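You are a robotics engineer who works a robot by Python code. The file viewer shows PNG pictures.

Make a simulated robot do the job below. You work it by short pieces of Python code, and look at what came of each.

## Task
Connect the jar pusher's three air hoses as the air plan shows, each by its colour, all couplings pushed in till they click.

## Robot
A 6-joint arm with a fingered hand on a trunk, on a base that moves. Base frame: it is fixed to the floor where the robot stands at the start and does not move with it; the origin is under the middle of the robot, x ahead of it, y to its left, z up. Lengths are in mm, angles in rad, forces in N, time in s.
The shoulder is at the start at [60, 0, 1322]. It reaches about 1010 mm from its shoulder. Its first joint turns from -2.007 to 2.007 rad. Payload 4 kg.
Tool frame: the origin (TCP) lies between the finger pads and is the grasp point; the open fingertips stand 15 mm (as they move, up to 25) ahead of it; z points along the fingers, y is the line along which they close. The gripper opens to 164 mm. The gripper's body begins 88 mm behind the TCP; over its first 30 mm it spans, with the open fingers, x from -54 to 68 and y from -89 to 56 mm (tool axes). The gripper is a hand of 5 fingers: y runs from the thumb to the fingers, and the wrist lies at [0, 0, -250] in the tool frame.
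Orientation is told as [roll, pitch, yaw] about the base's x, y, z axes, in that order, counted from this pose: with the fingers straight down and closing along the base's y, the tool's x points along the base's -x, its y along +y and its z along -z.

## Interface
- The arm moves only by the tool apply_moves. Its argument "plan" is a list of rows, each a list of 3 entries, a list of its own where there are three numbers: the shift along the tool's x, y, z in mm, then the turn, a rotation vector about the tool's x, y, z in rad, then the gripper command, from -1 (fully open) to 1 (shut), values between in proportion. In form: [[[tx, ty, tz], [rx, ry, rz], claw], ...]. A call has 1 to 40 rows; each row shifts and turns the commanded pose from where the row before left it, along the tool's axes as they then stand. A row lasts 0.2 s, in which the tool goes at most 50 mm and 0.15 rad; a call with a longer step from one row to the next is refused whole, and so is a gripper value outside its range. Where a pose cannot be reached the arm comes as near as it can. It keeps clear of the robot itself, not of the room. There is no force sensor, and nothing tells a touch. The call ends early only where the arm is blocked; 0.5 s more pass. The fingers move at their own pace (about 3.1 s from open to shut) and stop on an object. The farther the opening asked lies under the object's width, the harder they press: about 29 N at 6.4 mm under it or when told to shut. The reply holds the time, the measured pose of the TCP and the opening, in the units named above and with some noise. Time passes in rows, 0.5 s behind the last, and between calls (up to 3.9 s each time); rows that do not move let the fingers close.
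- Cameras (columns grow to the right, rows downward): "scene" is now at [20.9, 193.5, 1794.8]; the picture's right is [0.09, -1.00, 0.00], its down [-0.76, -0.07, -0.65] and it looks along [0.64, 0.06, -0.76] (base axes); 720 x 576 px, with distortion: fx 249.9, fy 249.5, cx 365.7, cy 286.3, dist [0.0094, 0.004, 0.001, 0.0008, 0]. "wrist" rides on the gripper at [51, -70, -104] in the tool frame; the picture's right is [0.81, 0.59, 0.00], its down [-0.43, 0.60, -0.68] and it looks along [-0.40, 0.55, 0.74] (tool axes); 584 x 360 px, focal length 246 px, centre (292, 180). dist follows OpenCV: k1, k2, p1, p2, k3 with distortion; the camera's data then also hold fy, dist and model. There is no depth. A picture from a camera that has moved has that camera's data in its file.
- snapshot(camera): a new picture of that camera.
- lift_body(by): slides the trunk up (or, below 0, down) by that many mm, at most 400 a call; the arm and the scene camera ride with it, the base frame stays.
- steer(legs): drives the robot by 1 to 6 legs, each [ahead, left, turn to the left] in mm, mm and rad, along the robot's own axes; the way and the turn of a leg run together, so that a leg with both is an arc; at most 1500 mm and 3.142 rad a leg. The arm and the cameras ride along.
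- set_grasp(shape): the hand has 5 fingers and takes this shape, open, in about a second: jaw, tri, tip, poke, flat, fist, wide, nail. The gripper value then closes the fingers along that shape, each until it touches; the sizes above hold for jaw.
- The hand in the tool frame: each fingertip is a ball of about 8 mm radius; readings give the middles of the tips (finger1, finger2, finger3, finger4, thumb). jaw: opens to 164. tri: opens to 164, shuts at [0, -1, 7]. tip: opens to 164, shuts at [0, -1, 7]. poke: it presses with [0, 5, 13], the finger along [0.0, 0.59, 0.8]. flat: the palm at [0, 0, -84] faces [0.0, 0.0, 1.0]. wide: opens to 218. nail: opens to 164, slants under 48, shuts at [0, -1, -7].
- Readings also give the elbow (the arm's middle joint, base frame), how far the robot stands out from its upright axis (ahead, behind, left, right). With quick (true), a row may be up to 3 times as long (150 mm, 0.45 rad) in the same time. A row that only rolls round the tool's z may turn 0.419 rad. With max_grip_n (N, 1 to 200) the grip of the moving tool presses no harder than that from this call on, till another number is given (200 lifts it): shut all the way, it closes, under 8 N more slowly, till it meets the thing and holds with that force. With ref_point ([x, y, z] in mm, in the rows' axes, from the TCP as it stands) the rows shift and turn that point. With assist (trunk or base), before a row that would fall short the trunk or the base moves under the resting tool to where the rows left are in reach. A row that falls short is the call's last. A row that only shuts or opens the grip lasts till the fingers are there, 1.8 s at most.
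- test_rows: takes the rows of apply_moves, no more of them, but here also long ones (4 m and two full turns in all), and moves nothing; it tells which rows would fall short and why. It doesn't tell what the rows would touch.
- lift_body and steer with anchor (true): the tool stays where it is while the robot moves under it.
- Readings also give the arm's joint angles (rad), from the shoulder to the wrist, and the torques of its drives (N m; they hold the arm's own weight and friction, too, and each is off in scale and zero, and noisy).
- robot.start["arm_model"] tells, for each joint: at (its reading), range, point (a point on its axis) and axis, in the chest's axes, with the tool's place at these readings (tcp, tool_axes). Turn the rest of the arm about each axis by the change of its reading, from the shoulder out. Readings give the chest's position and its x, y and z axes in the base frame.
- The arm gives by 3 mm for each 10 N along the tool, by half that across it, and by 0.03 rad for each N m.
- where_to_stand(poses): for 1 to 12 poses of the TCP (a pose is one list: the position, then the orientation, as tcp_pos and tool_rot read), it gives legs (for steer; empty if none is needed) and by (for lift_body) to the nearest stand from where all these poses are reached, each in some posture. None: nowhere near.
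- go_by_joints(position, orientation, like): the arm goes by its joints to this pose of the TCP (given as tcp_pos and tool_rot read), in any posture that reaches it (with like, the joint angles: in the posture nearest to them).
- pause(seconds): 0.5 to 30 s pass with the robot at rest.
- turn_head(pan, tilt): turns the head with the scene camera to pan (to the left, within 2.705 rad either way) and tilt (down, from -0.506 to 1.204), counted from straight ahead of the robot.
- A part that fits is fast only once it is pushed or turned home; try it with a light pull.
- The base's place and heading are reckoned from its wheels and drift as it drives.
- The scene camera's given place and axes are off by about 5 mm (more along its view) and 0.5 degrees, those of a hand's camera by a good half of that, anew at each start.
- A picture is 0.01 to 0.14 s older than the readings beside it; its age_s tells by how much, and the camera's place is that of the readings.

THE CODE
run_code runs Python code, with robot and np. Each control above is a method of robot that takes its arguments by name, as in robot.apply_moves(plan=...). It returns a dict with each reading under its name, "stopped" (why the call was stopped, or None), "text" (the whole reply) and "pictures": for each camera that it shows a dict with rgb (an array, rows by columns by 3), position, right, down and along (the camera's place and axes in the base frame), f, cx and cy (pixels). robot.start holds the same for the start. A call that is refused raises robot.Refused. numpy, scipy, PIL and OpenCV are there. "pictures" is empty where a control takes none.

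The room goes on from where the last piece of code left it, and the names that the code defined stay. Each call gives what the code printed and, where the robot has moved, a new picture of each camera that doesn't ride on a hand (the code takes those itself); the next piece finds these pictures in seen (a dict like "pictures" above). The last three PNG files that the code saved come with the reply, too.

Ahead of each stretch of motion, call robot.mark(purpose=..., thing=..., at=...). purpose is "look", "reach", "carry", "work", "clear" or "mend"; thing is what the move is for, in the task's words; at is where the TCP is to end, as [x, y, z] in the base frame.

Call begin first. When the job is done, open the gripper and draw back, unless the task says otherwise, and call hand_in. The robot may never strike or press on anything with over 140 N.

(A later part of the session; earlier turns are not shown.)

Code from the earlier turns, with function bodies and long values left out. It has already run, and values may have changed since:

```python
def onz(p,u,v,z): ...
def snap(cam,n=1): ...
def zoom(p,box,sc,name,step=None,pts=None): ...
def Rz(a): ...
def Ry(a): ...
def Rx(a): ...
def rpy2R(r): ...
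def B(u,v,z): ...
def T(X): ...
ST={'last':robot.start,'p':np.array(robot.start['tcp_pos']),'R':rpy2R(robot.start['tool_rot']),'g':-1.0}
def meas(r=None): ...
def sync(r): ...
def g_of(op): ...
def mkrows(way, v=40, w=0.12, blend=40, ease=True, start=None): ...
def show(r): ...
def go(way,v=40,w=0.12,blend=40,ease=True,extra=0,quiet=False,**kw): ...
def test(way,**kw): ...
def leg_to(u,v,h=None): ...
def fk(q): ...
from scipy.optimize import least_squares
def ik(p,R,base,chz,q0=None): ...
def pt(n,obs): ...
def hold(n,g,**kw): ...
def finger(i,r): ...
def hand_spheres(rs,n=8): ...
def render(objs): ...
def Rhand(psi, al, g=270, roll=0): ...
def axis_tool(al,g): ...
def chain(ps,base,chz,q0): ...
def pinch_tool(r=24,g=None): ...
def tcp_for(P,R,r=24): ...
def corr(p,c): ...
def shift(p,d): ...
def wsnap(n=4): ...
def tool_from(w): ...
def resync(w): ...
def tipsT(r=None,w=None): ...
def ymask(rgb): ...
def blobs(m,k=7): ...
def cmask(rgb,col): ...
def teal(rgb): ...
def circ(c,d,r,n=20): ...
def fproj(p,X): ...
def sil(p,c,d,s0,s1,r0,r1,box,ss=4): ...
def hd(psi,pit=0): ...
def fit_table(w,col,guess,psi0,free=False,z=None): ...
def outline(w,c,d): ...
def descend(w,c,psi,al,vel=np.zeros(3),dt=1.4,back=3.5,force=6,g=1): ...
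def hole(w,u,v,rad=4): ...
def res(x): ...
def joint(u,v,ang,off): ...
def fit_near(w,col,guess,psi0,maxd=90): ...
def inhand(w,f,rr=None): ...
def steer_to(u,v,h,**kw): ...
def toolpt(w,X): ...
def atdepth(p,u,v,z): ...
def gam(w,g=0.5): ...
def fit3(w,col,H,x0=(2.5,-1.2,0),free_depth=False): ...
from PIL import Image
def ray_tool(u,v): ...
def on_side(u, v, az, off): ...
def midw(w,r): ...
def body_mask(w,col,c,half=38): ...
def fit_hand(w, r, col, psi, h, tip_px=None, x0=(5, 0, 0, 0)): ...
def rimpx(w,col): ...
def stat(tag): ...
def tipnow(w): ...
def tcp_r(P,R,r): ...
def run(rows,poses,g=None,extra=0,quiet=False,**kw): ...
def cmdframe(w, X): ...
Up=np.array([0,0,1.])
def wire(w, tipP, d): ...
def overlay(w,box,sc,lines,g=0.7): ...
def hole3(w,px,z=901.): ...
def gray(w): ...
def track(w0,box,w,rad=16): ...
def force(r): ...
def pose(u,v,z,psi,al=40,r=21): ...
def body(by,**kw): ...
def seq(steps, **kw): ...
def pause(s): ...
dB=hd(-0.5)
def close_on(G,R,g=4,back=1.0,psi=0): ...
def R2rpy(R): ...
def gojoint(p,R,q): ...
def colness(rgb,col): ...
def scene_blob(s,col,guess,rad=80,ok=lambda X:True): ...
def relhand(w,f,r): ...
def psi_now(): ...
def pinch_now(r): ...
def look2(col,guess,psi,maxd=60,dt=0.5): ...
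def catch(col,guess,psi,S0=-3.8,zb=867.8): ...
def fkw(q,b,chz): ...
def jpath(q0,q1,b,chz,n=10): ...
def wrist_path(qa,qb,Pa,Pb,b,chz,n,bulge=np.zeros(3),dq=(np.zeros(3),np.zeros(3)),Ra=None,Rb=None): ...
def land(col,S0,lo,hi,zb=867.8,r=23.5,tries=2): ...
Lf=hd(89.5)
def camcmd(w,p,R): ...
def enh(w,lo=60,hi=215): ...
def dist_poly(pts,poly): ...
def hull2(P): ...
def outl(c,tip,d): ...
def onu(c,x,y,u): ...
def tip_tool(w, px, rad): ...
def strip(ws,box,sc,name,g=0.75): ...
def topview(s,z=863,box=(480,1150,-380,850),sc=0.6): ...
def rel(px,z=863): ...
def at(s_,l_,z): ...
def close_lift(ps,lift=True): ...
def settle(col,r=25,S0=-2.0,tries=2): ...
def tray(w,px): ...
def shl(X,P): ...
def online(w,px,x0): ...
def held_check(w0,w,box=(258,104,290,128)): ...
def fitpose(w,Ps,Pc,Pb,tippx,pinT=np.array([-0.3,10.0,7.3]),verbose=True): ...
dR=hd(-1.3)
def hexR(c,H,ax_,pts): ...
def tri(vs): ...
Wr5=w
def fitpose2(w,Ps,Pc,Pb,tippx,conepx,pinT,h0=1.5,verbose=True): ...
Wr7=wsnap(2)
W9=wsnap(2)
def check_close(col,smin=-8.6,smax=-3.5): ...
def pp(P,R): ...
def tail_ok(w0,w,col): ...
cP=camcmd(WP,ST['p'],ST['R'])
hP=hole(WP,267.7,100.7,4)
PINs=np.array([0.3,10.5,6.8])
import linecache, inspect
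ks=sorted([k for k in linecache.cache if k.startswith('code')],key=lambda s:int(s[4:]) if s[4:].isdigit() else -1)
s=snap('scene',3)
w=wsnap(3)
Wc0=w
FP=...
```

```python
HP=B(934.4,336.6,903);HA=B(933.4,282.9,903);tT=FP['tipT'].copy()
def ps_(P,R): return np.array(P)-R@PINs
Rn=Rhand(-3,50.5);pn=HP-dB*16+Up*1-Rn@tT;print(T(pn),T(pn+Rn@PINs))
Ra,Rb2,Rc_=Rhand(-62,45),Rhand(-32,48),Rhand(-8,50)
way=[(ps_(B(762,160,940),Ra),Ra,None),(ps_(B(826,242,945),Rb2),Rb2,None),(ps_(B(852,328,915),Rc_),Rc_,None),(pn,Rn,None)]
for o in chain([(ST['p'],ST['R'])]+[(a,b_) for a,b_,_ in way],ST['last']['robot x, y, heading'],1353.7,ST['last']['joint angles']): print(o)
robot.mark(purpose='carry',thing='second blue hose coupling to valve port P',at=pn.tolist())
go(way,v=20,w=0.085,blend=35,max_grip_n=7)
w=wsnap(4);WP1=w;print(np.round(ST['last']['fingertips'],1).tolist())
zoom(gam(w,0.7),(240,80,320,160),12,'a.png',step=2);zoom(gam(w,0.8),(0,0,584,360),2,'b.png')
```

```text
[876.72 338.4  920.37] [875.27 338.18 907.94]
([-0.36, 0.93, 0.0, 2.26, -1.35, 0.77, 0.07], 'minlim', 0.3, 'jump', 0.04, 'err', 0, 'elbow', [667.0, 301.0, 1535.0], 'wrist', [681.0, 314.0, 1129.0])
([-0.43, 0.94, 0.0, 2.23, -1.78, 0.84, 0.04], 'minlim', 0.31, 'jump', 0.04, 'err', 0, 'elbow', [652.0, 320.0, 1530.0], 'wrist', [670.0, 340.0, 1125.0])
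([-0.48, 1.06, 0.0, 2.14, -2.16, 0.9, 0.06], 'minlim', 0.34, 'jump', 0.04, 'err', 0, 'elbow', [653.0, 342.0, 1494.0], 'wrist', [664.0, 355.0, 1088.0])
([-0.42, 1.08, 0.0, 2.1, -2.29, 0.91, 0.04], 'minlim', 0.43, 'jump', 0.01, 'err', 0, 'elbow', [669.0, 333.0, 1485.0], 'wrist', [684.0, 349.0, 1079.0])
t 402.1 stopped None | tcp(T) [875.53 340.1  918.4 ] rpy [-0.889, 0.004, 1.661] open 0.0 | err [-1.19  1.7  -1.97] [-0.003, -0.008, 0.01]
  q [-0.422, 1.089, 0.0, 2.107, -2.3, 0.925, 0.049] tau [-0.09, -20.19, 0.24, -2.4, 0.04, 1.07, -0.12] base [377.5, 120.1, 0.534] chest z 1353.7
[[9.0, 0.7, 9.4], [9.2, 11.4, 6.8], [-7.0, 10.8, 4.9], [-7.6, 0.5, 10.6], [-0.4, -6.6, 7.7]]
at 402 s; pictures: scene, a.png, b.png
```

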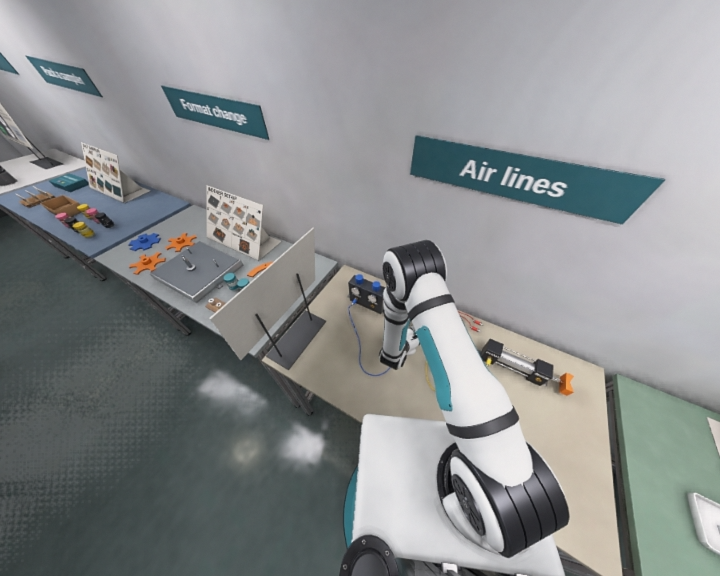

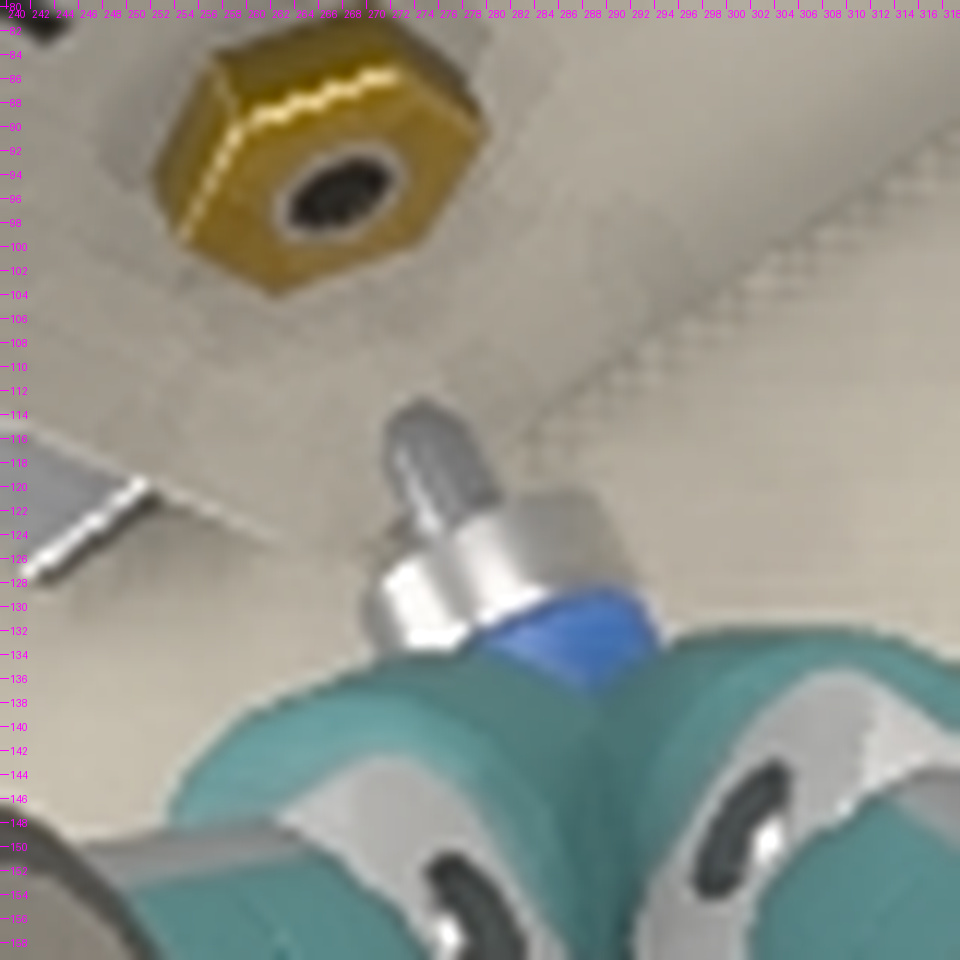

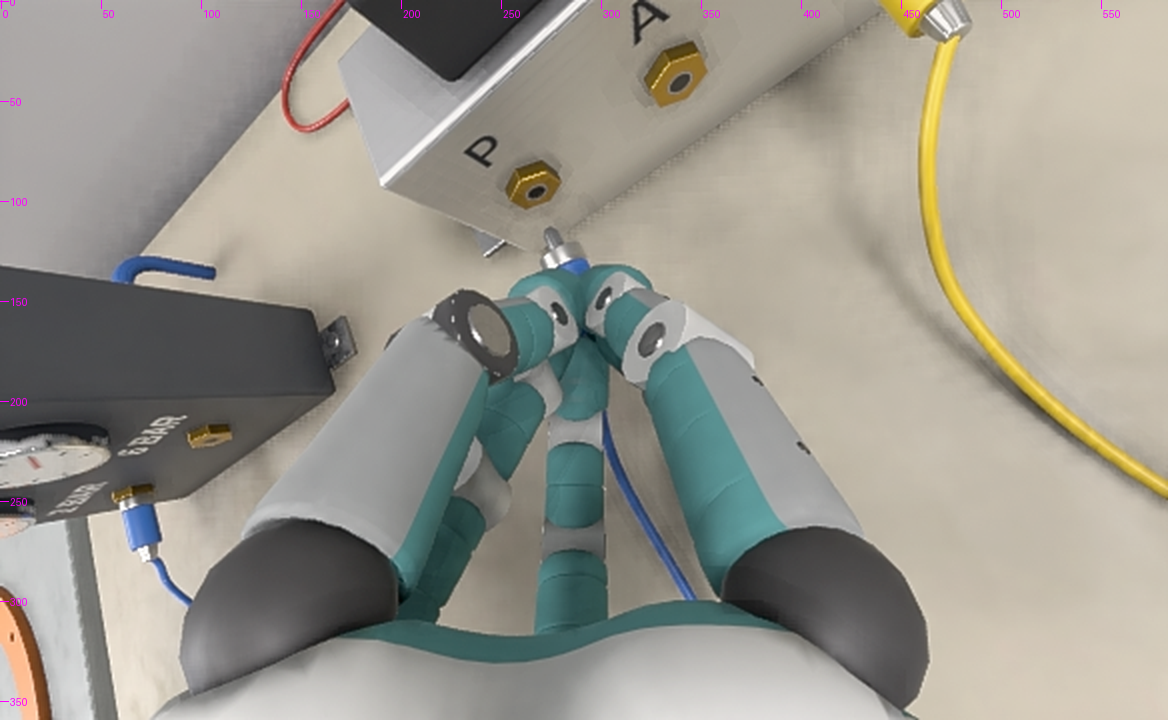

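```python
print(track(Wc0,(268,110,296,138),WP1,5))
FP=fitpose2(WP1,[(271.2,117),(272,114.3),(274.3,112.8),(277.3,114.2),(280.3,120),(273.6,123)],[(284,120.3),(287.7,120.4),(291,125.5),(269.3,130),(271,125.6)],[(293.3,131.6)],(274.8,116.8),None,PINs)
c5=camcmd(WP1,ST['p'],ST['R']);h5=hole(WP1,267.3,95.7,4);print(h5)
for z in (899,901,903,905):
    H=onz(c5,*h5,z);v=H-FP['tip'];print(z,T(H).round(1),'tip->hole',round(v@dB,1),round(v@Lf,1),round(v[2],1),hexR(c5,H,dB,[(258.6,89.9),(272.3,85.2),(279.8,90.5),(274,99.8),(262,104.3),(253.8,99.7)])[1])
X=onz(c5,*h5,903);print('px/mm',[(fproj(c5,X+d)[0]-fproj(c5,X)[0]).round(2) for d in (dB,Lf,Up)])
print(T(ST['R']@FP['dT']))
```

```text
(array([-1.75,  0.96]), 0.5688952207565308)
{'tip': array([918.89, 336.78, 903.54]), 'd': array([ 1.  , -0.02, -0.03]), 'head': np.float64(-0.9), 'pitch': np.float64(-1.8), 'ahead': np.float64(43.7), 'lat': np.float64(0.7), 'h': np.float64(3.1), 'tipT': array([ -0.59, -13.86,  43.26]), 'dT': array([-0.04, -0.61,  0.79]), 'res': array([ 0.1, -0.1, -0.3,  0.3,  0.3,  0.2,  0.2, -0. ,  0.3,  0.5, -0.4,
       -0.2])} cost 0.52
[267.76  95.73]
899 [935.3 336.6 899. ] tip->hole 16.4 -0.0 -4.5 9.4
901 [933.9 335.9 901. ] tip->hole 15.0 -0.8 -2.5 9.27
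903 [932.5 335.2 903. ] tip->hole 13.6 -1.5 -0.5 9.13
905 [931.1 334.5 905. ] tip->hole 12.3 -2.2 1.5 9.0
px/mm [array([-0.58, -1.22]), array([-1.16,  0.91]), array([-0.82, -0.53])]
[ 1.   -0.02 -0.03]
at 402 s; pictures: none, as the robot has not moved
```

```python
from scipy.spatial import ConvexHull
def hexfit(c,h,z,ax_,show_=None):
    H=onz(c,*h,z);a=np.cross(Up,ax_);a/=np.linalg.norm(a)
    x0,y0=int(h[0])-24,int(h[1])-24;im=c['rgb'][y0:y0+48,x0:x0+48].astype(float)
    ch=(im[...,0]-im[...,2])/(im.sum(2)+20)*3
    bg=np.median(np.r_[ch[0],ch[-1],ch[:,0],ch[:,-1]]);fg=np.percentile(ch[14:34,14:34],60)
    M=np.clip((ch-bg)/(fg-bg),0,1);ys,xs=np.mgrid[y0:y0+48,x0:x0+48];wt=(np.hypot(xs-h[0],ys-h[1])>6.5)&(np.hypot(xs-h[0],ys-h[1])<20)
    def poly(x):
        an=np.radians(np.arange(6)*60+x[4]);V=H+a*x[0]+Up*x[1]+x[2]*(np.cos(an)[:,None]*a+np.sin(an)[:,None]*Up)
        P=fproj(c,np.vstack([V,V+ax_*x[3]]));return P,ConvexHull(P)
    def f(x):
        P,hl=poly(x);d=(np.stack([xs,ys],-1)@hl.equations[:,:2].T+hl.equations[:,2]).max(-1)
        return ((1/(1+np.exp(d/0.45))-M)*wt).ravel()
    s=least_squares(f,[0,0,9.3,4.5,0],diff_step=None)
    if show_: zoom(gam(c,0.7),(x0,y0,x0+48,y0+48),16,show_,pts=poly(s.x)[0])
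    return s.x.round(2),round(s.cost,1),H+a*s.x[0]+Up*s.x[1]
for z in (901,903,905):
    x,cst,H=hexfit(c5,h5,z,dB,'a.png' if z==903 else None);print('P now',z,x,cst,T(H).round(1))
hA5=hole(WP1,340,41,4)
for z in (901,903,905):
    x,cst,H=hexfit(c5,hA5,z,dB);print('A now',z,x,cst,T(H).round(1))
hR=hole(Wr5,270.6,110,4)
for z in (899,901,903):
    x,cst,H=hexfit(Wr5,hR,z,dR,'b.png' if z==903 else None);print('2BAR (measured frame)',z,x,cst,T(H).round(1))
print(T(tool_from(Wr5)[0]),T(tool_from(WP1)[0]),T(ST['p']))
for z in (901,903,905):
    x,cst,H=hexfit(cP,hP,z,dB);print('P before',z,x,cst,T(H).round(1))
```

```text
P now 901 [-0.08  0.5   8.89  4.74 30.68] 2.5 [933.9 335.8 901.5]
P now 903 [-0.08  0.49  8.76  4.67 30.68] 2.5 [932.5 335.1 903.5]
P now 905 [-0.08  0.49  8.63  4.6  30.68] 2.5 [931.1 334.4 905.5]
A now 901 [  0.18   0.73   9.17   4.39 -29.7 ] 5.2 [932.7 281.7 901.7]
A now 903 [  0.18   0.72   9.04   4.33 -29.7 ] 5.2 [931.4 281.7 903.7]
A now 905 [  0.18   0.71   8.9    4.26 -29.7 ] 5.2 [930.  281.8 905.7]
2BAR (measured frame) 899 [ 0.06  0.31  9.62  5.1  29.41] 4.0 [945.1 633.8 899.3]
2BAR (measured frame) 901 [ 0.06  0.3   9.48  5.03 29.41] 4.0 [943.6 633.  901.3]
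2BAR (measured frame) 903 [ 0.05  0.3   9.34  4.96 29.41] 4.0 [942.1 632.3 903.3]
[889.06 631.49 924.34] [879.31 339.97 918.21] [876.72 338.4  920.37]
P before 901 [-0.1   0.47  8.96  4.67 30.45] 2.8 [936.  337.2 901.5]
P before 903 [-0.1   0.46  8.83  4.6  30.45] 2.8 [934.4 336.5 903.5]
P before 905 [-0.1   0.45  8.69  4.53 30.45] 2.8 [932.8 335.7 905.5]
at 402 s; pictures: a.png, b.png
```

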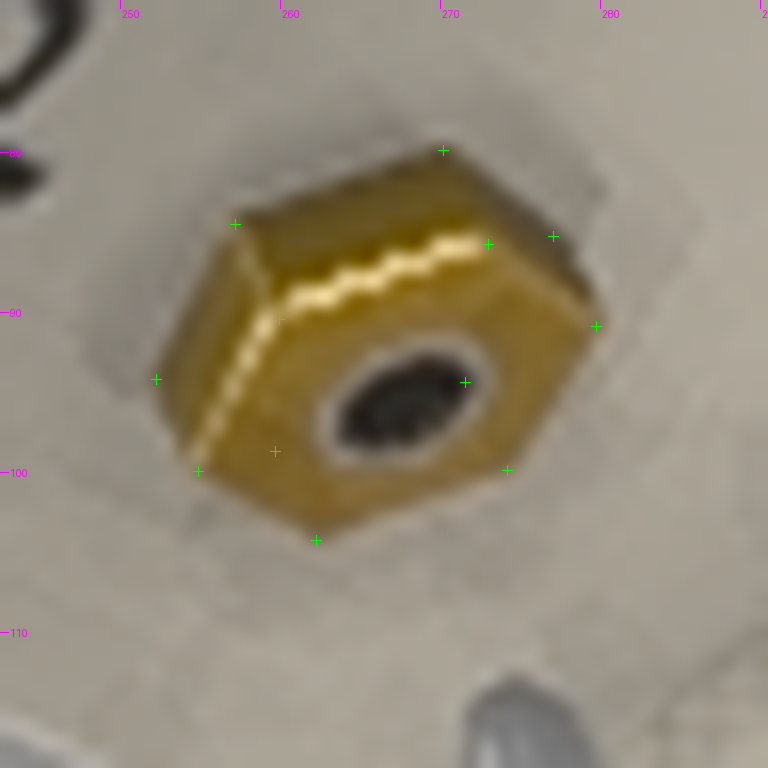

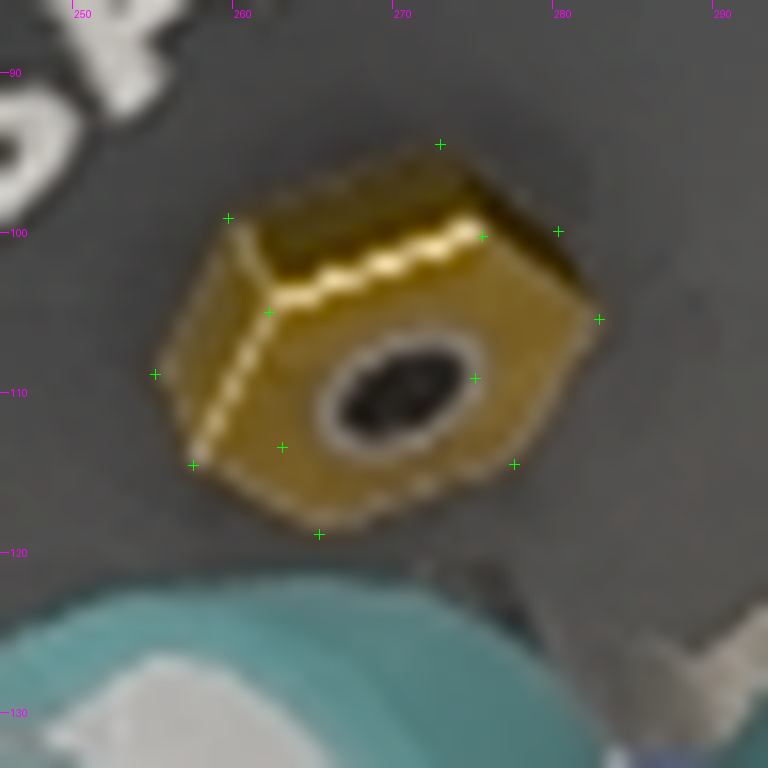

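```python
from scipy.ndimage import map_coordinates
def rect(c,H,ax_,X,Y):
    a=np.cross(Up,ax_);a/=np.linalg.norm(a);P=H+X.ravel()[:,None]*a+Y.ravel()[:,None]*Up;px=fproj(c,P)
    return np.stack([map_coordinates(c['rgb'][...,k].astype(float),[px[:,1],px[:,0]],order=3) for k in range(3)],-1).reshape(*X.shape,3)
X,Y=np.meshgrid(np.linspace(12,-12,97),np.linspace(12,-12,97))
ref=rect(Wr5,onz(Wr5,*hR,903),dR,X,Y)
mk=(np.hypot(X,Y)<6.5)|((np.hypot(X,Y)<10)&(Y>2)&(X>-5))|((X>0)&(X<9.3)&(Y>-3)&(Y<4))
out=[ref]
for n,c,h in [('P now',c5,h5),('P before',cP,hP),('A now',c5,hA5)]:
    H=onz(c,*h,903)
    def f(x):
        im=rect(c,H,dB,X*x[0]+x[1],Y*x[0]+x[2]);return ((im*x[3]+x[4]-ref)[mk]).ravel()
    s=least_squares(f,[1,0,0,1,0],x_scale=[.02,.2,.2,.1,10]);d=np.linalg.norm(H-c['position']);print(n,s.x.round(3),'z',round(c['position'][2]-(c['position'][2]-903)/s.x[0],1))
    out.append(rect(c,H,dB,X,Y))
Image.fromarray(np.clip(np.hstack(out),0,255).astype(np.uint8)).resize((97*4*3,97*3),Image.BICUBIC).save('a.png')
# bench line under the valve
print([T(onz(c5,*p,859.5)).round(1).tolist() for p in [(284,114.5),(300,103.5),(318,91),(360,62),(400,34)]])
zoom(enh(WP1,90,200),(230,0,440,140),5,'b.png')
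```

```text
P now [ 0.99 -0.24  0.05  0.8   3.91] z 901.4
P before [0.99 0.12 0.05 0.8  1.36] z 901.1
A now [ 1.    0.36 -0.08  0.68  1.65] z 902.7
[[938.8, 344.8, 859.5], [938.3, 328.6, 859.5], [937.9, 311.4, 859.5], [936.8, 275.5, 859.5], [936.1, 245.7, 859.5]]
at 402 s; pictures: a.png, b.png
```

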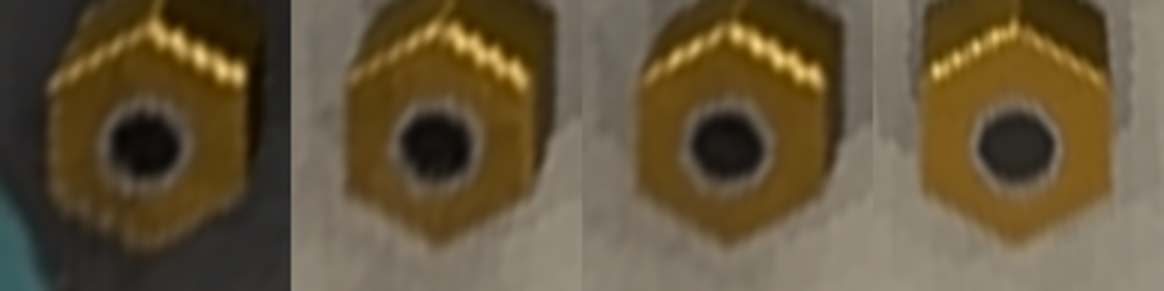

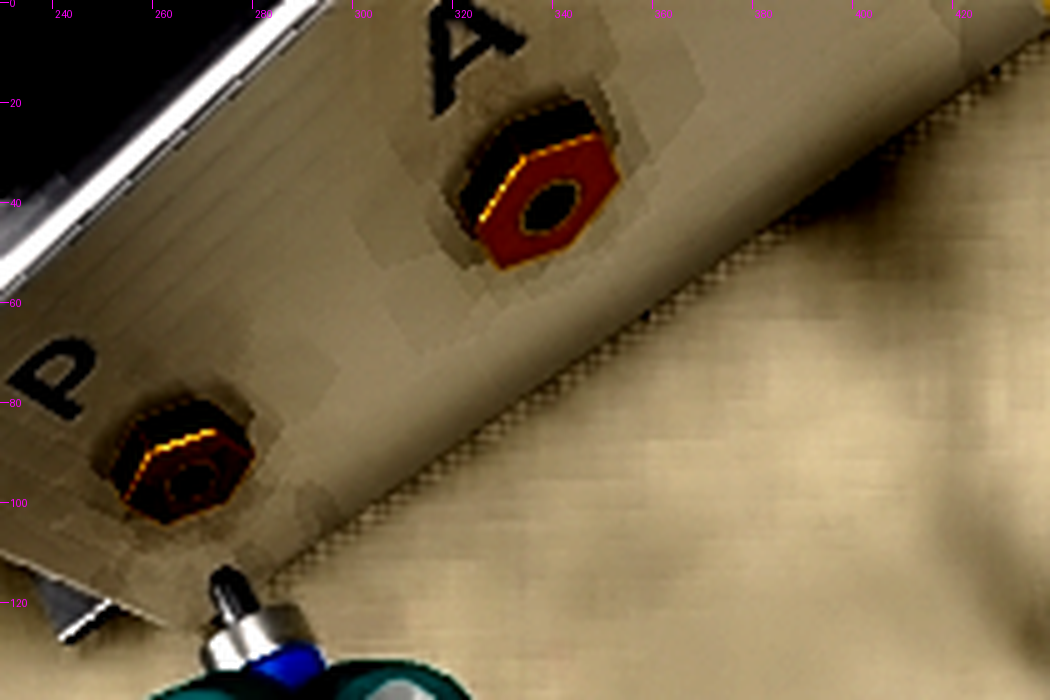

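```python
p0=ST['p'].copy();J6f=1.07
robot.mark(purpose='work',thing='second blue hose coupling into valve port P',at=(p0+dB*32).tolist())
go([(p0+dB*5-Up*1.9-Lf*1.0,None,None),(p0+dB*13.5-Up*1.9-Lf*1.0,None,None)],v=4,blend=1.5,ease=False,max_grip_n=7)
w=wsnap(3);WP2=w;print(np.round(ST['last']['fingertips'],1).tolist())
zoom(gam(w,0.7),(252,95,302,145),19,'a.png',step=2)
```

```text
t 403.3 stopped None | tcp(T) [888.95 337.8  916.6 ] rpy [-0.889, 0.004, 1.661] open 0.0 | err [-1.26  0.52 -1.87] [-0.003, -0.008, 0.01]
  q [-0.393, 1.094, 0.0, 2.084, -2.32, 0.915, 0.033] tau [-0.38, -20.51, 0.6, -2.63, 0.11, 1.19, -0.1] base [377.5, 120.1, 0.534] chest z 1353.7
[[9.0, 0.7, 9.4], [9.2, 11.4, 6.8], [-7.0, 10.8, 4.9], [-7.6, 0.5, 10.6], [-0.4, -6.6, 7.7]]
at 403 s; pictures: scene, a.png
```

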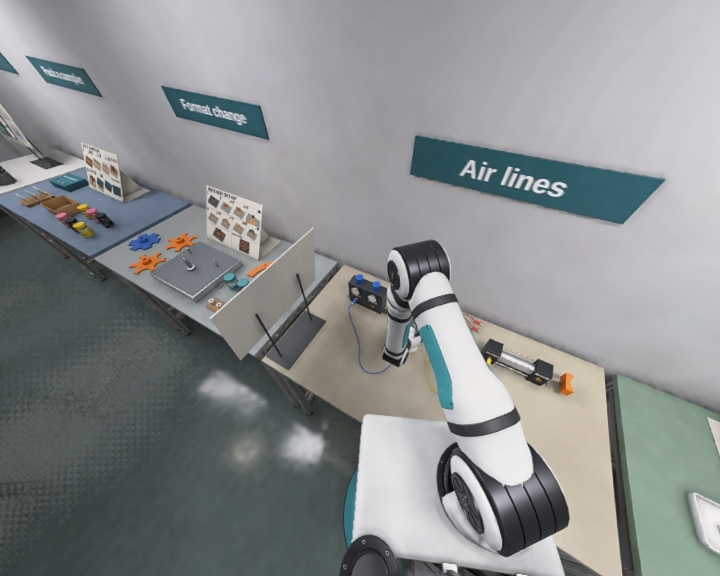

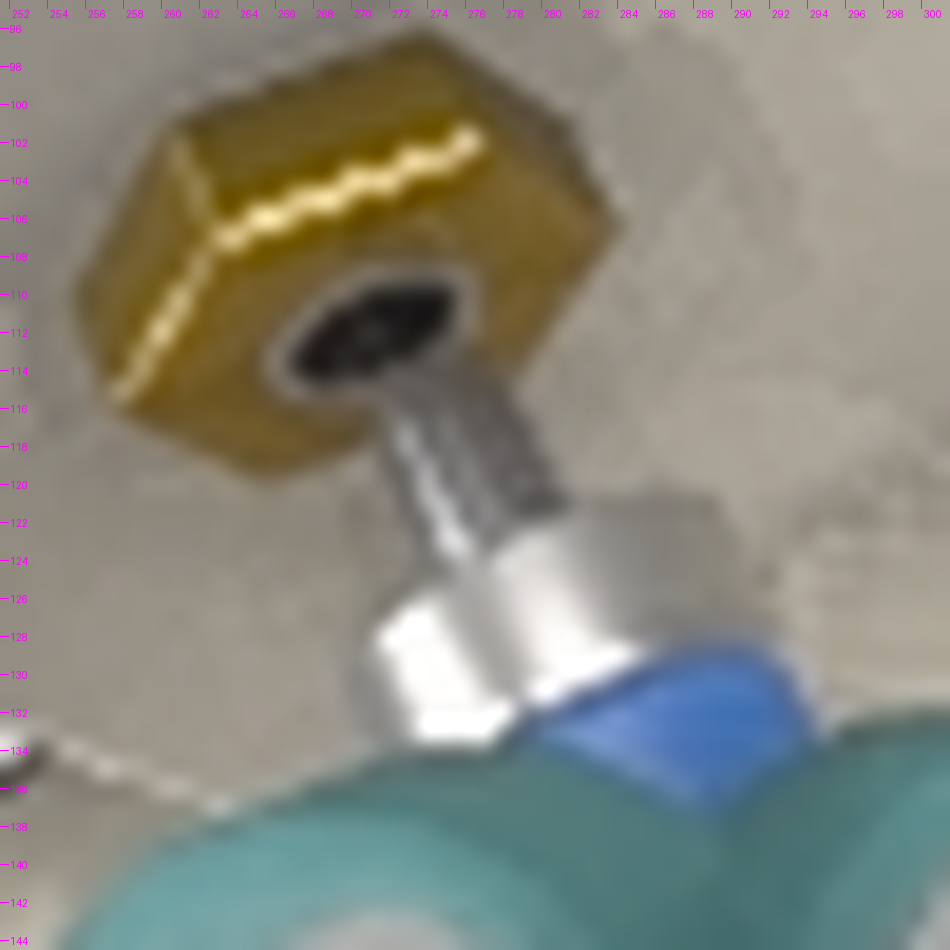

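```python
J6f=1.19;p0=ST['p'].copy()
r=go([(p0+dB*1+Lf*0.6+Up*0.7,None,None),(p0+dB*5+Lf*0.6+Up*0.7,None,None)],v=3,blend=0.5,ease=False,max_grip_n=7,quiet=True)
WP3=wsnap(2);print(r['time_s'],'F',round((r['joint torques'][5]-J6f)/0.145,1),r['joint torques'],np.round(r['fingertips'],1).tolist())
zoom(gam(WP3,0.7),(252,95,302,145),19,'a.png',step=2)
```

```text
404.2 F 4.9 [1.25, -22.2, 0.44, -3.86, 0.02, 1.9, -0.07] [[9.0, 0.7, 9.4], [8.6, 11.1, 7.1], [-7.5, 12.5, 6.3], [-8.1, 0.1, 11.4], [-0.1, -5.2, 8.1]]
at 404 s; pictures: scene, a.png
```

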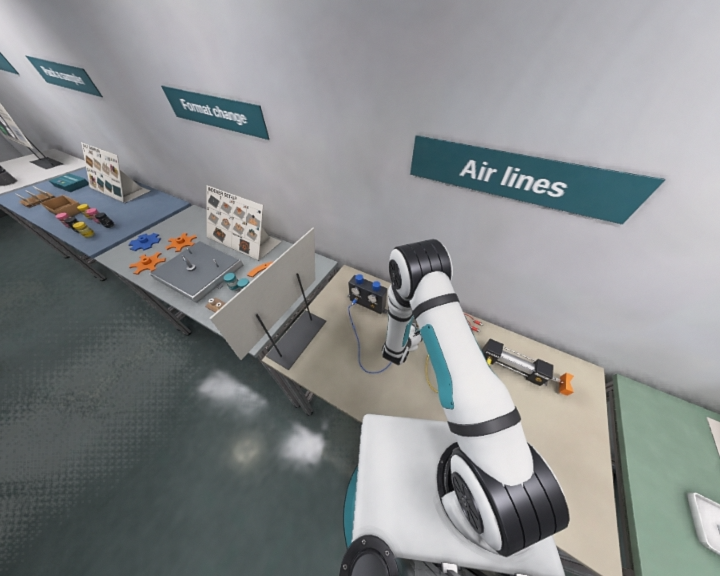

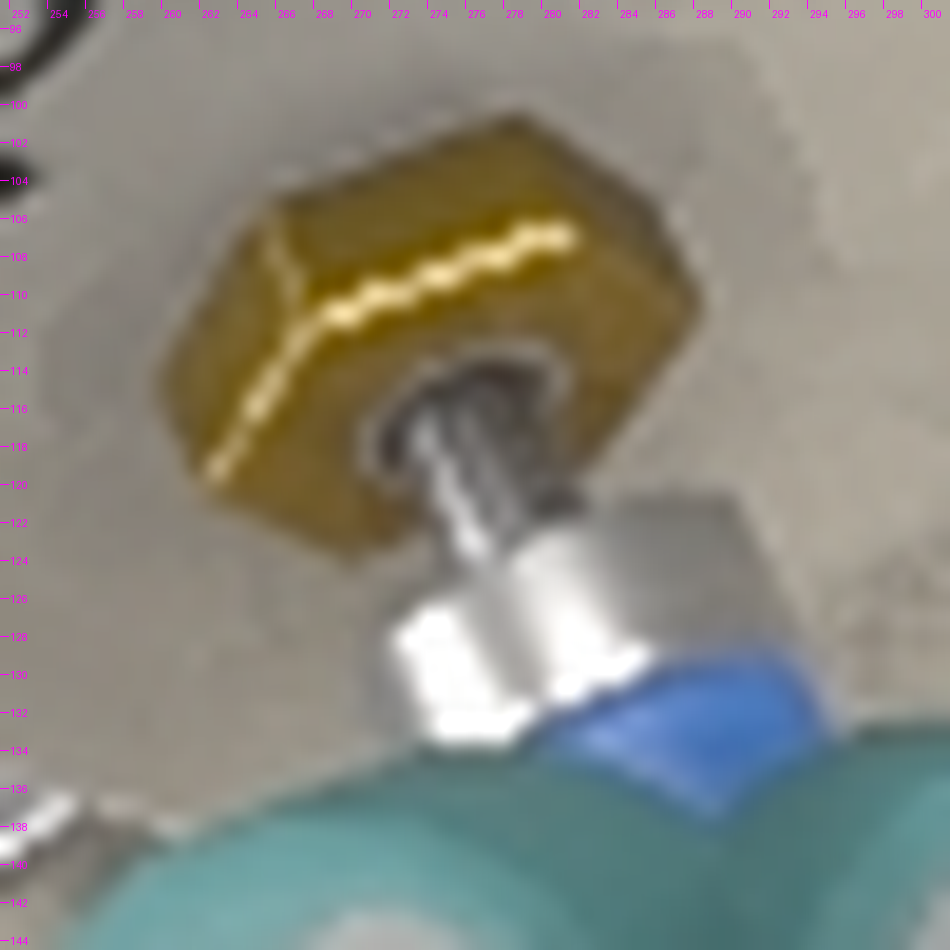

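```python
WS=[WP3];Fs=[4.9]
for i in range(3):
    r=go([(ST['p']+dB*3.5+Up*0.7,None,None)],v=4,ease=False,max_grip_n=7,quiet=True)
    WS.append(wsnap(1));F=(r['joint torques'][5]-J6f)/0.145;print(r['time_s'],'F',round(F,1),r['joint torques'],r['opening'],np.round(r['fingertips'],1).tolist())
    if F>20 or F<Fs[-1]: break
    Fs.append(F)
strip(WS,(255,98,305,158),6,'a.png',0.7)
```

```text
404.7 F 8.6 [2.18, -23.79, 0.34, -5.76, -0.04, 2.44, -0.13] 0.0 [[9.0, 0.7, 9.4], [9.3, 12.5, 6.5], [-7.5, 12.5, 6.3], [-8.1, 0.1, 11.4], [-0.1, -5.2, 8.1]]
405.1 F 16.9 [3.68, -26.01, 0.44, -8.43, 0.01, 3.64, -0.11] 0.0 [[9.0, 0.7, 9.9], [8.8, 12.6, 7.3], [-7.9, 12.9, 5.9], [-7.7, 0.7, 9.9], [-0.1, -5.2, 8.1]]
405.6 F 22.1 [4.11, -27.67, 0.41, -10.37, -0.17, 4.39, -0.13] 0.0 [[7.9, 1.2, 9.4], [8.8, 14.0, 7.3], [-7.8, 14.4, 6.8], [-7.0, 2.0, 9.8], [-0.5, -5.8, 6.8]]
at 406 s; pictures: scene, a.png
```

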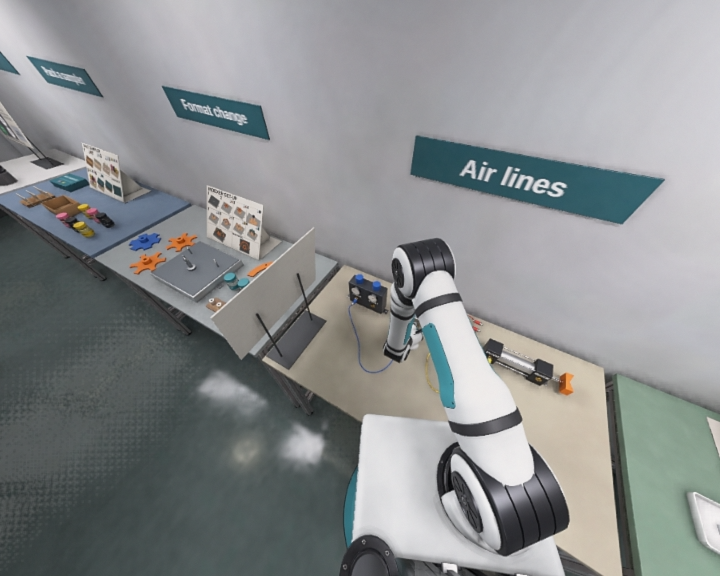

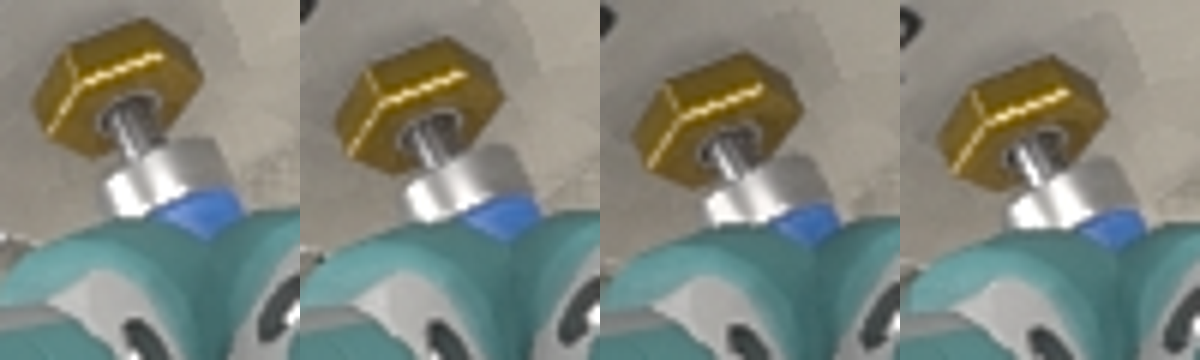

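```python
WP4=wsnap(4)
zoom(gam(WP4,0.75),(258,104,302,148),21,'a.png',step=2)
strip([Wr7,W9,WP4],(250,98,320,195),6,'b.png',0.65)
show(ST['last'])
```

```text
t 405.6 stopped None | tcp(T) [896.61 337.79 920.2 ] rpy [-0.872, 0.007, 1.66] open 0.0 | err [-9.1   0.04 -1.07] [-0.008, 0.009, 0.009]
  q [-0.368, 1.082, 0.0, 2.07, -2.323, 0.878, 0.003] tau [4.11, -27.67, 0.41, -10.37, -0.17, 4.39, -0.13] base [377.3, 120.1, 0.534] chest z 1352.4
at 406 s; pictures: a.png, b.png
```

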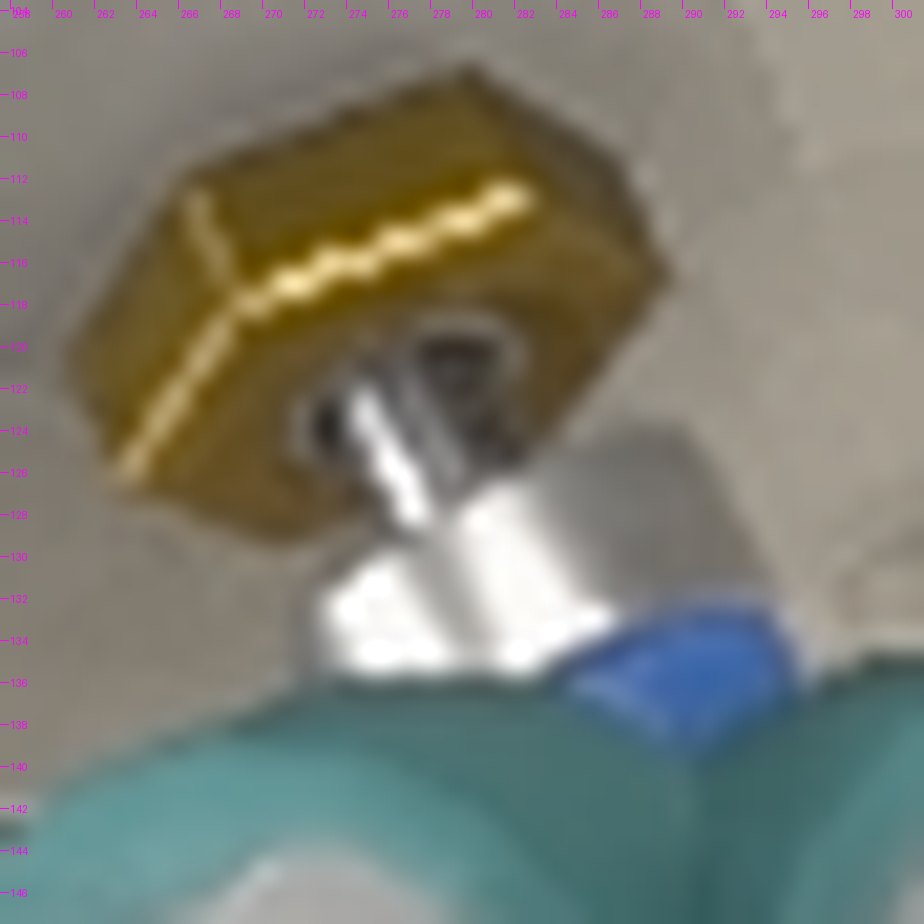

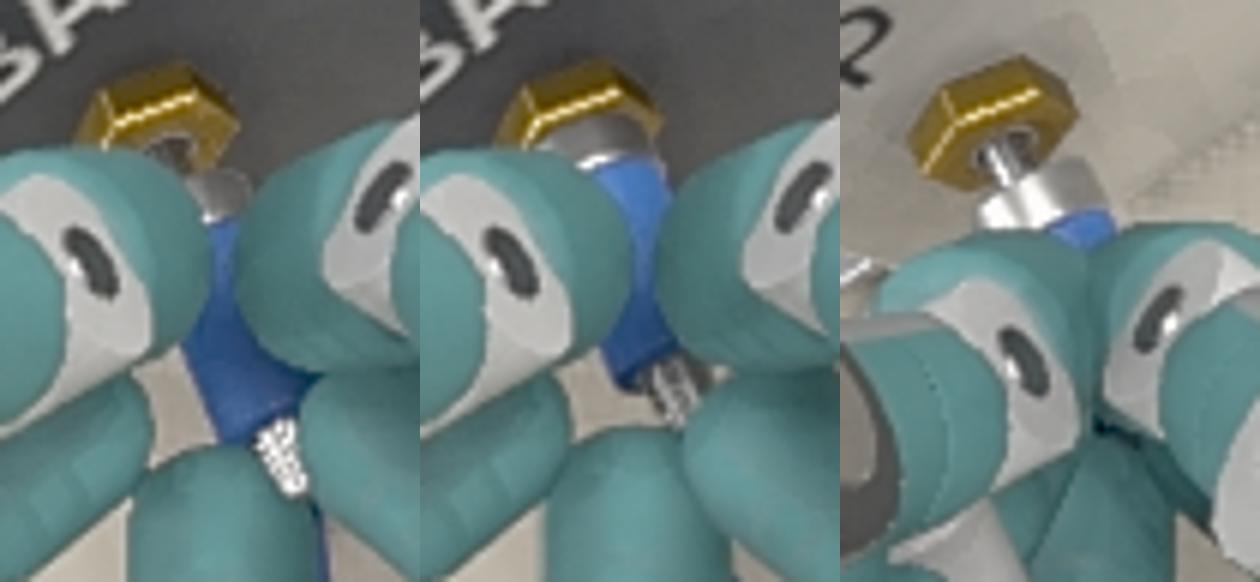

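```python
def fitin(w,hpx,Ps,Pc,Pb,zc,ax_,show_=True):
    H=onz(w,*hpx,zc)
    def f(x,ret=False):
        d=hd(x[0],x[1]);tip=H+ax_*x[2]+np.cross(Up,ax_)*x[3]+Up*x[4];a,b,cc=outl(w,tip,d)
        if ret: return tip,d
        return np.r_[dist_poly(np.array(Ps),a) if len(Ps) else [],dist_poly(np.array(Pc),b),dist_poly(np.array(Pb),cc) if len(Pb) else [],x[3]*0.6,x[4]*0.6]
    best=None
    for p_ in (-8,0,10):
        s=least_squares(f,[0,p_,4,0,0],jac=lambda x:np.stack([(f(x+e)-f(x-e))/(2*np.linalg.norm(e)) for e in np.diag([.3,.5,.1,.1,.1])],1))
        print(s.x.round(1),round(s.cost,2),s.fun.round(1))
        if best is None or s.cost<best.cost: best=s
    tip,d=f(best.x,True)
    if show_: Image.fromarray(overlay(w,(255,100,315,165),14,wire(w,tip,d))).save('a.png')
    return tip,d
tip,d=fitin(WP4,(277,122.7),[(273.8,124),(275.8,128.3),(282.5,125.3),(281,122.7)],[(284.5,124.6),(287.5,123.6),(290,124),(292,127.5),(294,131.3),(271.4,133),(273.3,129.8),(277,128.2),(281,126.2)],[(295.5,135.3)],900.3,hd(-1))
pm,Rm=tool_from(WP4);print(Rm.T@(tip-pm),Rm.T@d)
tip,d=fitin(WP3,(276,116.5),[(273.2,119),(275,123.5),(282,121),(280.3,118)],[(285,120.7),(288,120.3),(290.3,120.7),(292,124),(293.4,127.5),(270.7,130),(272.3,126),(276,123.9),(280.5,122)],[(295,132)],899.6,hd(-1),False)
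pm,Rm=tool_from(WP3);print(Rm.T@(tip-pm),Rm.T@d)
```

```text
[-1.2  9.1  5.3  0.2  0. ] 0.55 [ 0.3  0.1  0.2  0.4  0.1 -0.1  0.1  0.1  0.   0.2 -0.7  0.1  0.3 -0.3
  0.1  0. ]
[-1.2  9.1  5.3  0.2  0. ] 0.55 [ 0.3  0.1  0.2  0.4  0.1 -0.1  0.1  0.1 -0.   0.2 -0.7  0.1  0.3 -0.3
  0.1  0. ]
[-1.2  9.   5.3  0.2  0. ] 0.55 [ 0.3  0.1  0.2  0.4  0.1 -0.1  0.1  0.1  0.   0.2 -0.7  0.1  0.3 -0.3
  0.1  0. ]
[ -2.06 -12.07  44.8 ] [-0.02 -0.76  0.65]
[-1.1  3.   2.6  0.1 -0. ] 0.7 [ 0.4  0.1  0.3  0.5  0.3  0.1 -0.3 -0.1  0.2  0.3 -0.7 -0.1  0.3 -0.3
  0.1 -0. ]
[-1.1  3.1  2.6  0.1 -0. ] 0.7 [ 0.4  0.1  0.3  0.5  0.3  0.1 -0.3 -0.1  0.2  0.3 -0.7 -0.1  0.3 -0.3
  0.1 -0. ]
[-1.2  3.1  2.6  0.1 -0. ] 0.7 [ 0.4  0.1  0.3  0.5  0.3  0.1 -0.3 -0.1  0.2  0.3 -0.7 -0.1  0.3 -0.3
  0.1 -0. ]
[ -0.41 -13.37  44.66] [-0.02 -0.67  0.74]
at 406 s; pictures: a.png
```

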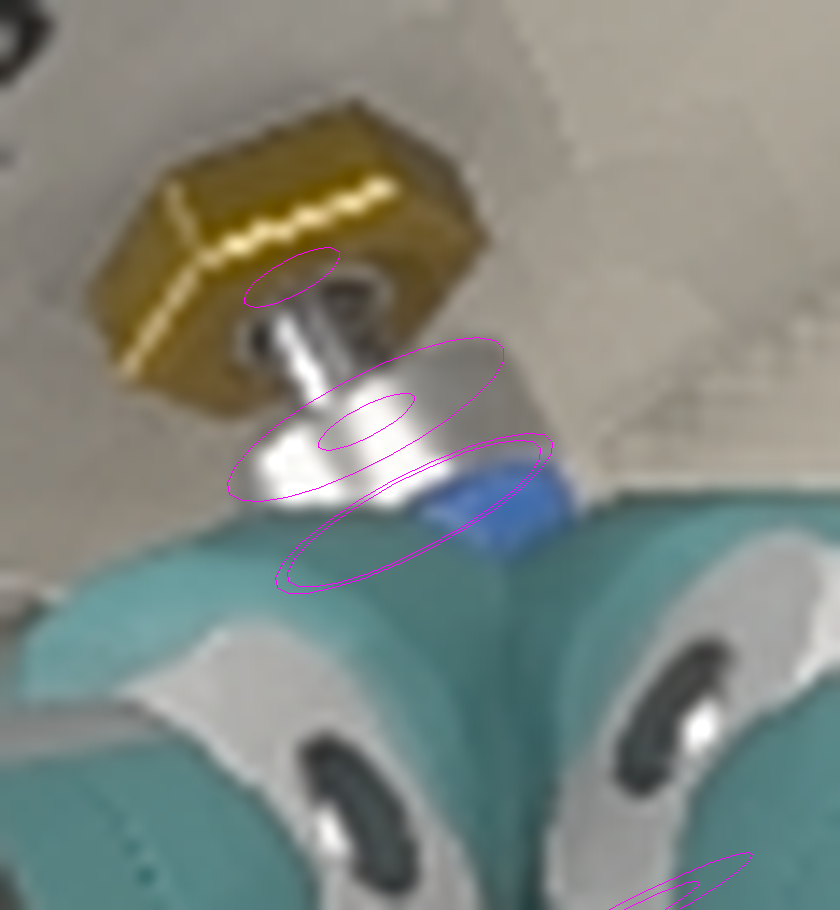

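```python
def force(r,tau0,ptT):
    q=np.array(r['joint angles']);b=r['robot x, y, heading'];cz=r['chest position'][2];J=[]
    for i in [0,1,3,4,5,6]:
        e=np.zeros(7);e[i]=1e-3;p1,R1=fkw(q+e,b,cz);p0_,R0_=fkw(q-e,b,cz);J.append(((p1+R1@ptT)-(p0_+R0_@ptT))/2e-3/1000)
    J=np.array(J);dt=(np.array(r['joint torques'])-tau0)[[0,1,3,4,5,6]];W_=np.array([1,1,1.5,4,4,4])
    F=np.linalg.lstsq(J*W_[:,None],dt*W_,rcond=None)[0];return T(F).round(1),(J@F-dt).round(2)
tauf=np.array([-0.38,-20.51,0.6,-2.63,0.11,1.19,-0.1])
for pt in ([0,10.5,6.8],[-2,-10,42]): print(force(ST['last'],tauf,np.array(pt)))
```

```text
(array([17.7,  0.6,  1.3]), array([-0.45,  0.67, -0.04,  0.01,  0.1 ,  0.04]))
(array([17.8,  0.5,  0.6]), array([-0.44,  0.91, -0.05, -0.01,  0.12,  0.04]))
at 406 s; pictures: none, as the robot has not moved
```

```python
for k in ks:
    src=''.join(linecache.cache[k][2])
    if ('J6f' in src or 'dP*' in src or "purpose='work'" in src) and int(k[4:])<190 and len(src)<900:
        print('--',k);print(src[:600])
strip([WP1,WP3,WP4],(260,140,360,300),4,'a.png',0.6)
```

```text
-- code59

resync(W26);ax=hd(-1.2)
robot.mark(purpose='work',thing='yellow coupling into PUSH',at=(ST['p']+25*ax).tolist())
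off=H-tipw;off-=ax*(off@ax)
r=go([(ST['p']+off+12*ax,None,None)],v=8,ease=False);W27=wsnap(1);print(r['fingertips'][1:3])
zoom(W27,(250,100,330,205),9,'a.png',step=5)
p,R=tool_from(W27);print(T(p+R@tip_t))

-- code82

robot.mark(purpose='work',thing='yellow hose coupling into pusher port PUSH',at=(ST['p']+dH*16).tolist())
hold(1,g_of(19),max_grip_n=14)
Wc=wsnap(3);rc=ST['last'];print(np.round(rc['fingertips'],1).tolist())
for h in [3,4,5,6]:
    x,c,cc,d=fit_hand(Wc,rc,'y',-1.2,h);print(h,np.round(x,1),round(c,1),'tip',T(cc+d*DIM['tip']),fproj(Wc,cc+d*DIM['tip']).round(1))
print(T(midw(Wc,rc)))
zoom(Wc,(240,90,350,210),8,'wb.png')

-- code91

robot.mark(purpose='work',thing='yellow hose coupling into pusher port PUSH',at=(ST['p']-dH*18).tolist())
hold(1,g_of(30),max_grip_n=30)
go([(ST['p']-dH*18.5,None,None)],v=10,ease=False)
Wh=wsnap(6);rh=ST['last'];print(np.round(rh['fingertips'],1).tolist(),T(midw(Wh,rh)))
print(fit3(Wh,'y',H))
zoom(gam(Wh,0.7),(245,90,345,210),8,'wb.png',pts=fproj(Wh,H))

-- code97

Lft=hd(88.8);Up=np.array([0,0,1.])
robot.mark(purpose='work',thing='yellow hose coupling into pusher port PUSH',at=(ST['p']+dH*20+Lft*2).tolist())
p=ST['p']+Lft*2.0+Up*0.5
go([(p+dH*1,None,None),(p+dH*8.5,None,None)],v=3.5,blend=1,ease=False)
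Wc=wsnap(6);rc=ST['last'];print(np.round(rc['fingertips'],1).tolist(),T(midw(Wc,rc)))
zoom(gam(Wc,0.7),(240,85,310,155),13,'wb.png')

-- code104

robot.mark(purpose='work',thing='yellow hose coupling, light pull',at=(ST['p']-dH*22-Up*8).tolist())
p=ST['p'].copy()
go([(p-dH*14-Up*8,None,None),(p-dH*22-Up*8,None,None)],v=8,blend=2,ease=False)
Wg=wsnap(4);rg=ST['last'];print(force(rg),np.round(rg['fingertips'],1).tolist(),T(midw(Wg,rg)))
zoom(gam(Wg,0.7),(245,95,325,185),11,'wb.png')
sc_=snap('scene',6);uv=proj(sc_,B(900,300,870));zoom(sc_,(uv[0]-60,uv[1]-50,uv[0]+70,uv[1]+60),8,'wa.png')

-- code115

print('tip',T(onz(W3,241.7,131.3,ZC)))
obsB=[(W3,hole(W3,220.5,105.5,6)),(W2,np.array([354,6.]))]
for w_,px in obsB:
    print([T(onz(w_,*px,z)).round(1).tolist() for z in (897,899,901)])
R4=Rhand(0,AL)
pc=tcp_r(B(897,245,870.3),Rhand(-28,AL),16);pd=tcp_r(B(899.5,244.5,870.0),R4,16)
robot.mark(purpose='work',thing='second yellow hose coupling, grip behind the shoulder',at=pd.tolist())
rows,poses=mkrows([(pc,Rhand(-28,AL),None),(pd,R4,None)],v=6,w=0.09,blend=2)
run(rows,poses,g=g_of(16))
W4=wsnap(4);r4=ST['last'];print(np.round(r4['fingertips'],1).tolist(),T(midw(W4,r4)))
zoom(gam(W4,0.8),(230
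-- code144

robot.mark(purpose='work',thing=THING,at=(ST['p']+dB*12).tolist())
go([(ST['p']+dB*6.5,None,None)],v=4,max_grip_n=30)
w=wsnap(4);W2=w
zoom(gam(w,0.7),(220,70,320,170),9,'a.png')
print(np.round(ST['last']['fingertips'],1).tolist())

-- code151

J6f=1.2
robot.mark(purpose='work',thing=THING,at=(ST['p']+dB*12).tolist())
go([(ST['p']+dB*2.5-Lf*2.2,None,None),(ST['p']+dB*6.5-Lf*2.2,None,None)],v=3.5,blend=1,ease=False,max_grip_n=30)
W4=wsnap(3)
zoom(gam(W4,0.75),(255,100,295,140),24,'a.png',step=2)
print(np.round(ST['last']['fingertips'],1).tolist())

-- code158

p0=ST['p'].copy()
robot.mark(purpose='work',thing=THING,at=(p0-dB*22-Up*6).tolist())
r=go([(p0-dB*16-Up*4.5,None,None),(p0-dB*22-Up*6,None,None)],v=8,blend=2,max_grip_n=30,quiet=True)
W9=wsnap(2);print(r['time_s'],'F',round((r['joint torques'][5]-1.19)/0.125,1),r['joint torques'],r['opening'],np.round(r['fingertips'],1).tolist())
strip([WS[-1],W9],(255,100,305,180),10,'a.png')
at 406 s; pictures: a.png
```

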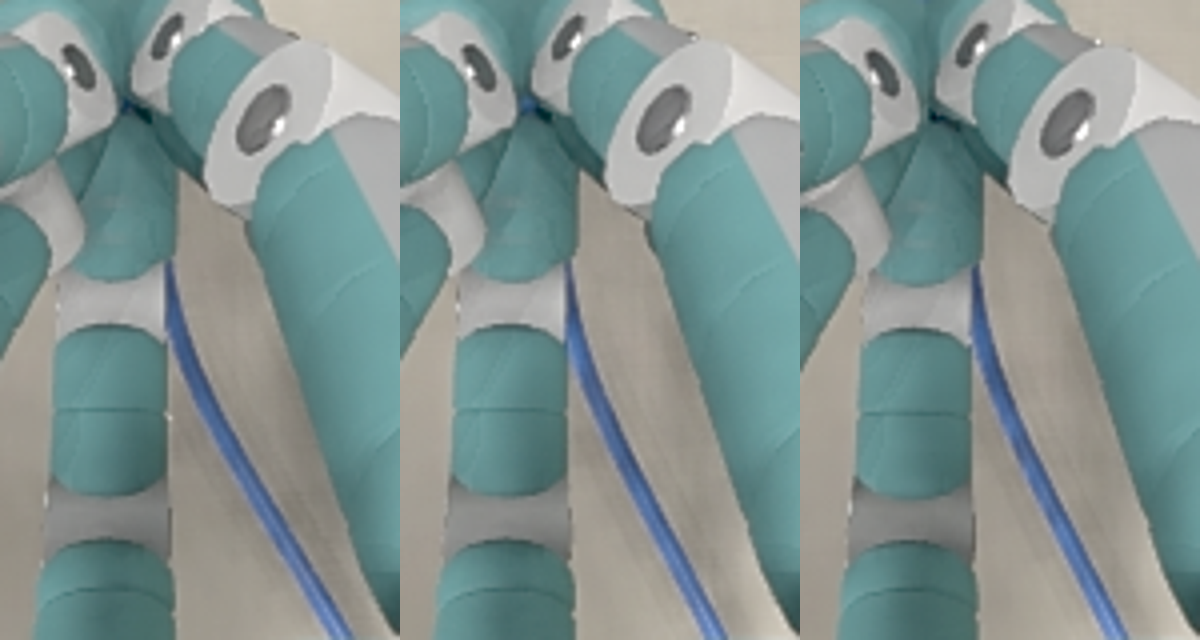

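```python
r=go([(ST['p']+Up*3.0,None,None)],v=2,ease=False,max_grip_n=7,quiet=True)
WP5=wsnap(3);print(r['time_s'],force(r,tauf,PINs),r['joint torques'],np.round(r['fingertips'],1).tolist())
strip([WP3,WP4,WP5],(258,104,302,152),9,'a.png',0.75)
```

```text
406.4 (array([15.8, -0.1,  0.3]), array([-0.67,  0.57, -0.17,  0.09,  0.07,  0.02])) [4.15, -26.26, 0.61, -9.05, -0.13, 3.92, -0.12] [[7.9, 1.2, 9.4], [8.8, 14.0, 8.0], [-7.8, 14.4, 6.8], [-7.0, 2.0, 9.8], [0.0, -5.3, 8.1]]
at 406 s; pictures: scene, a.png
```

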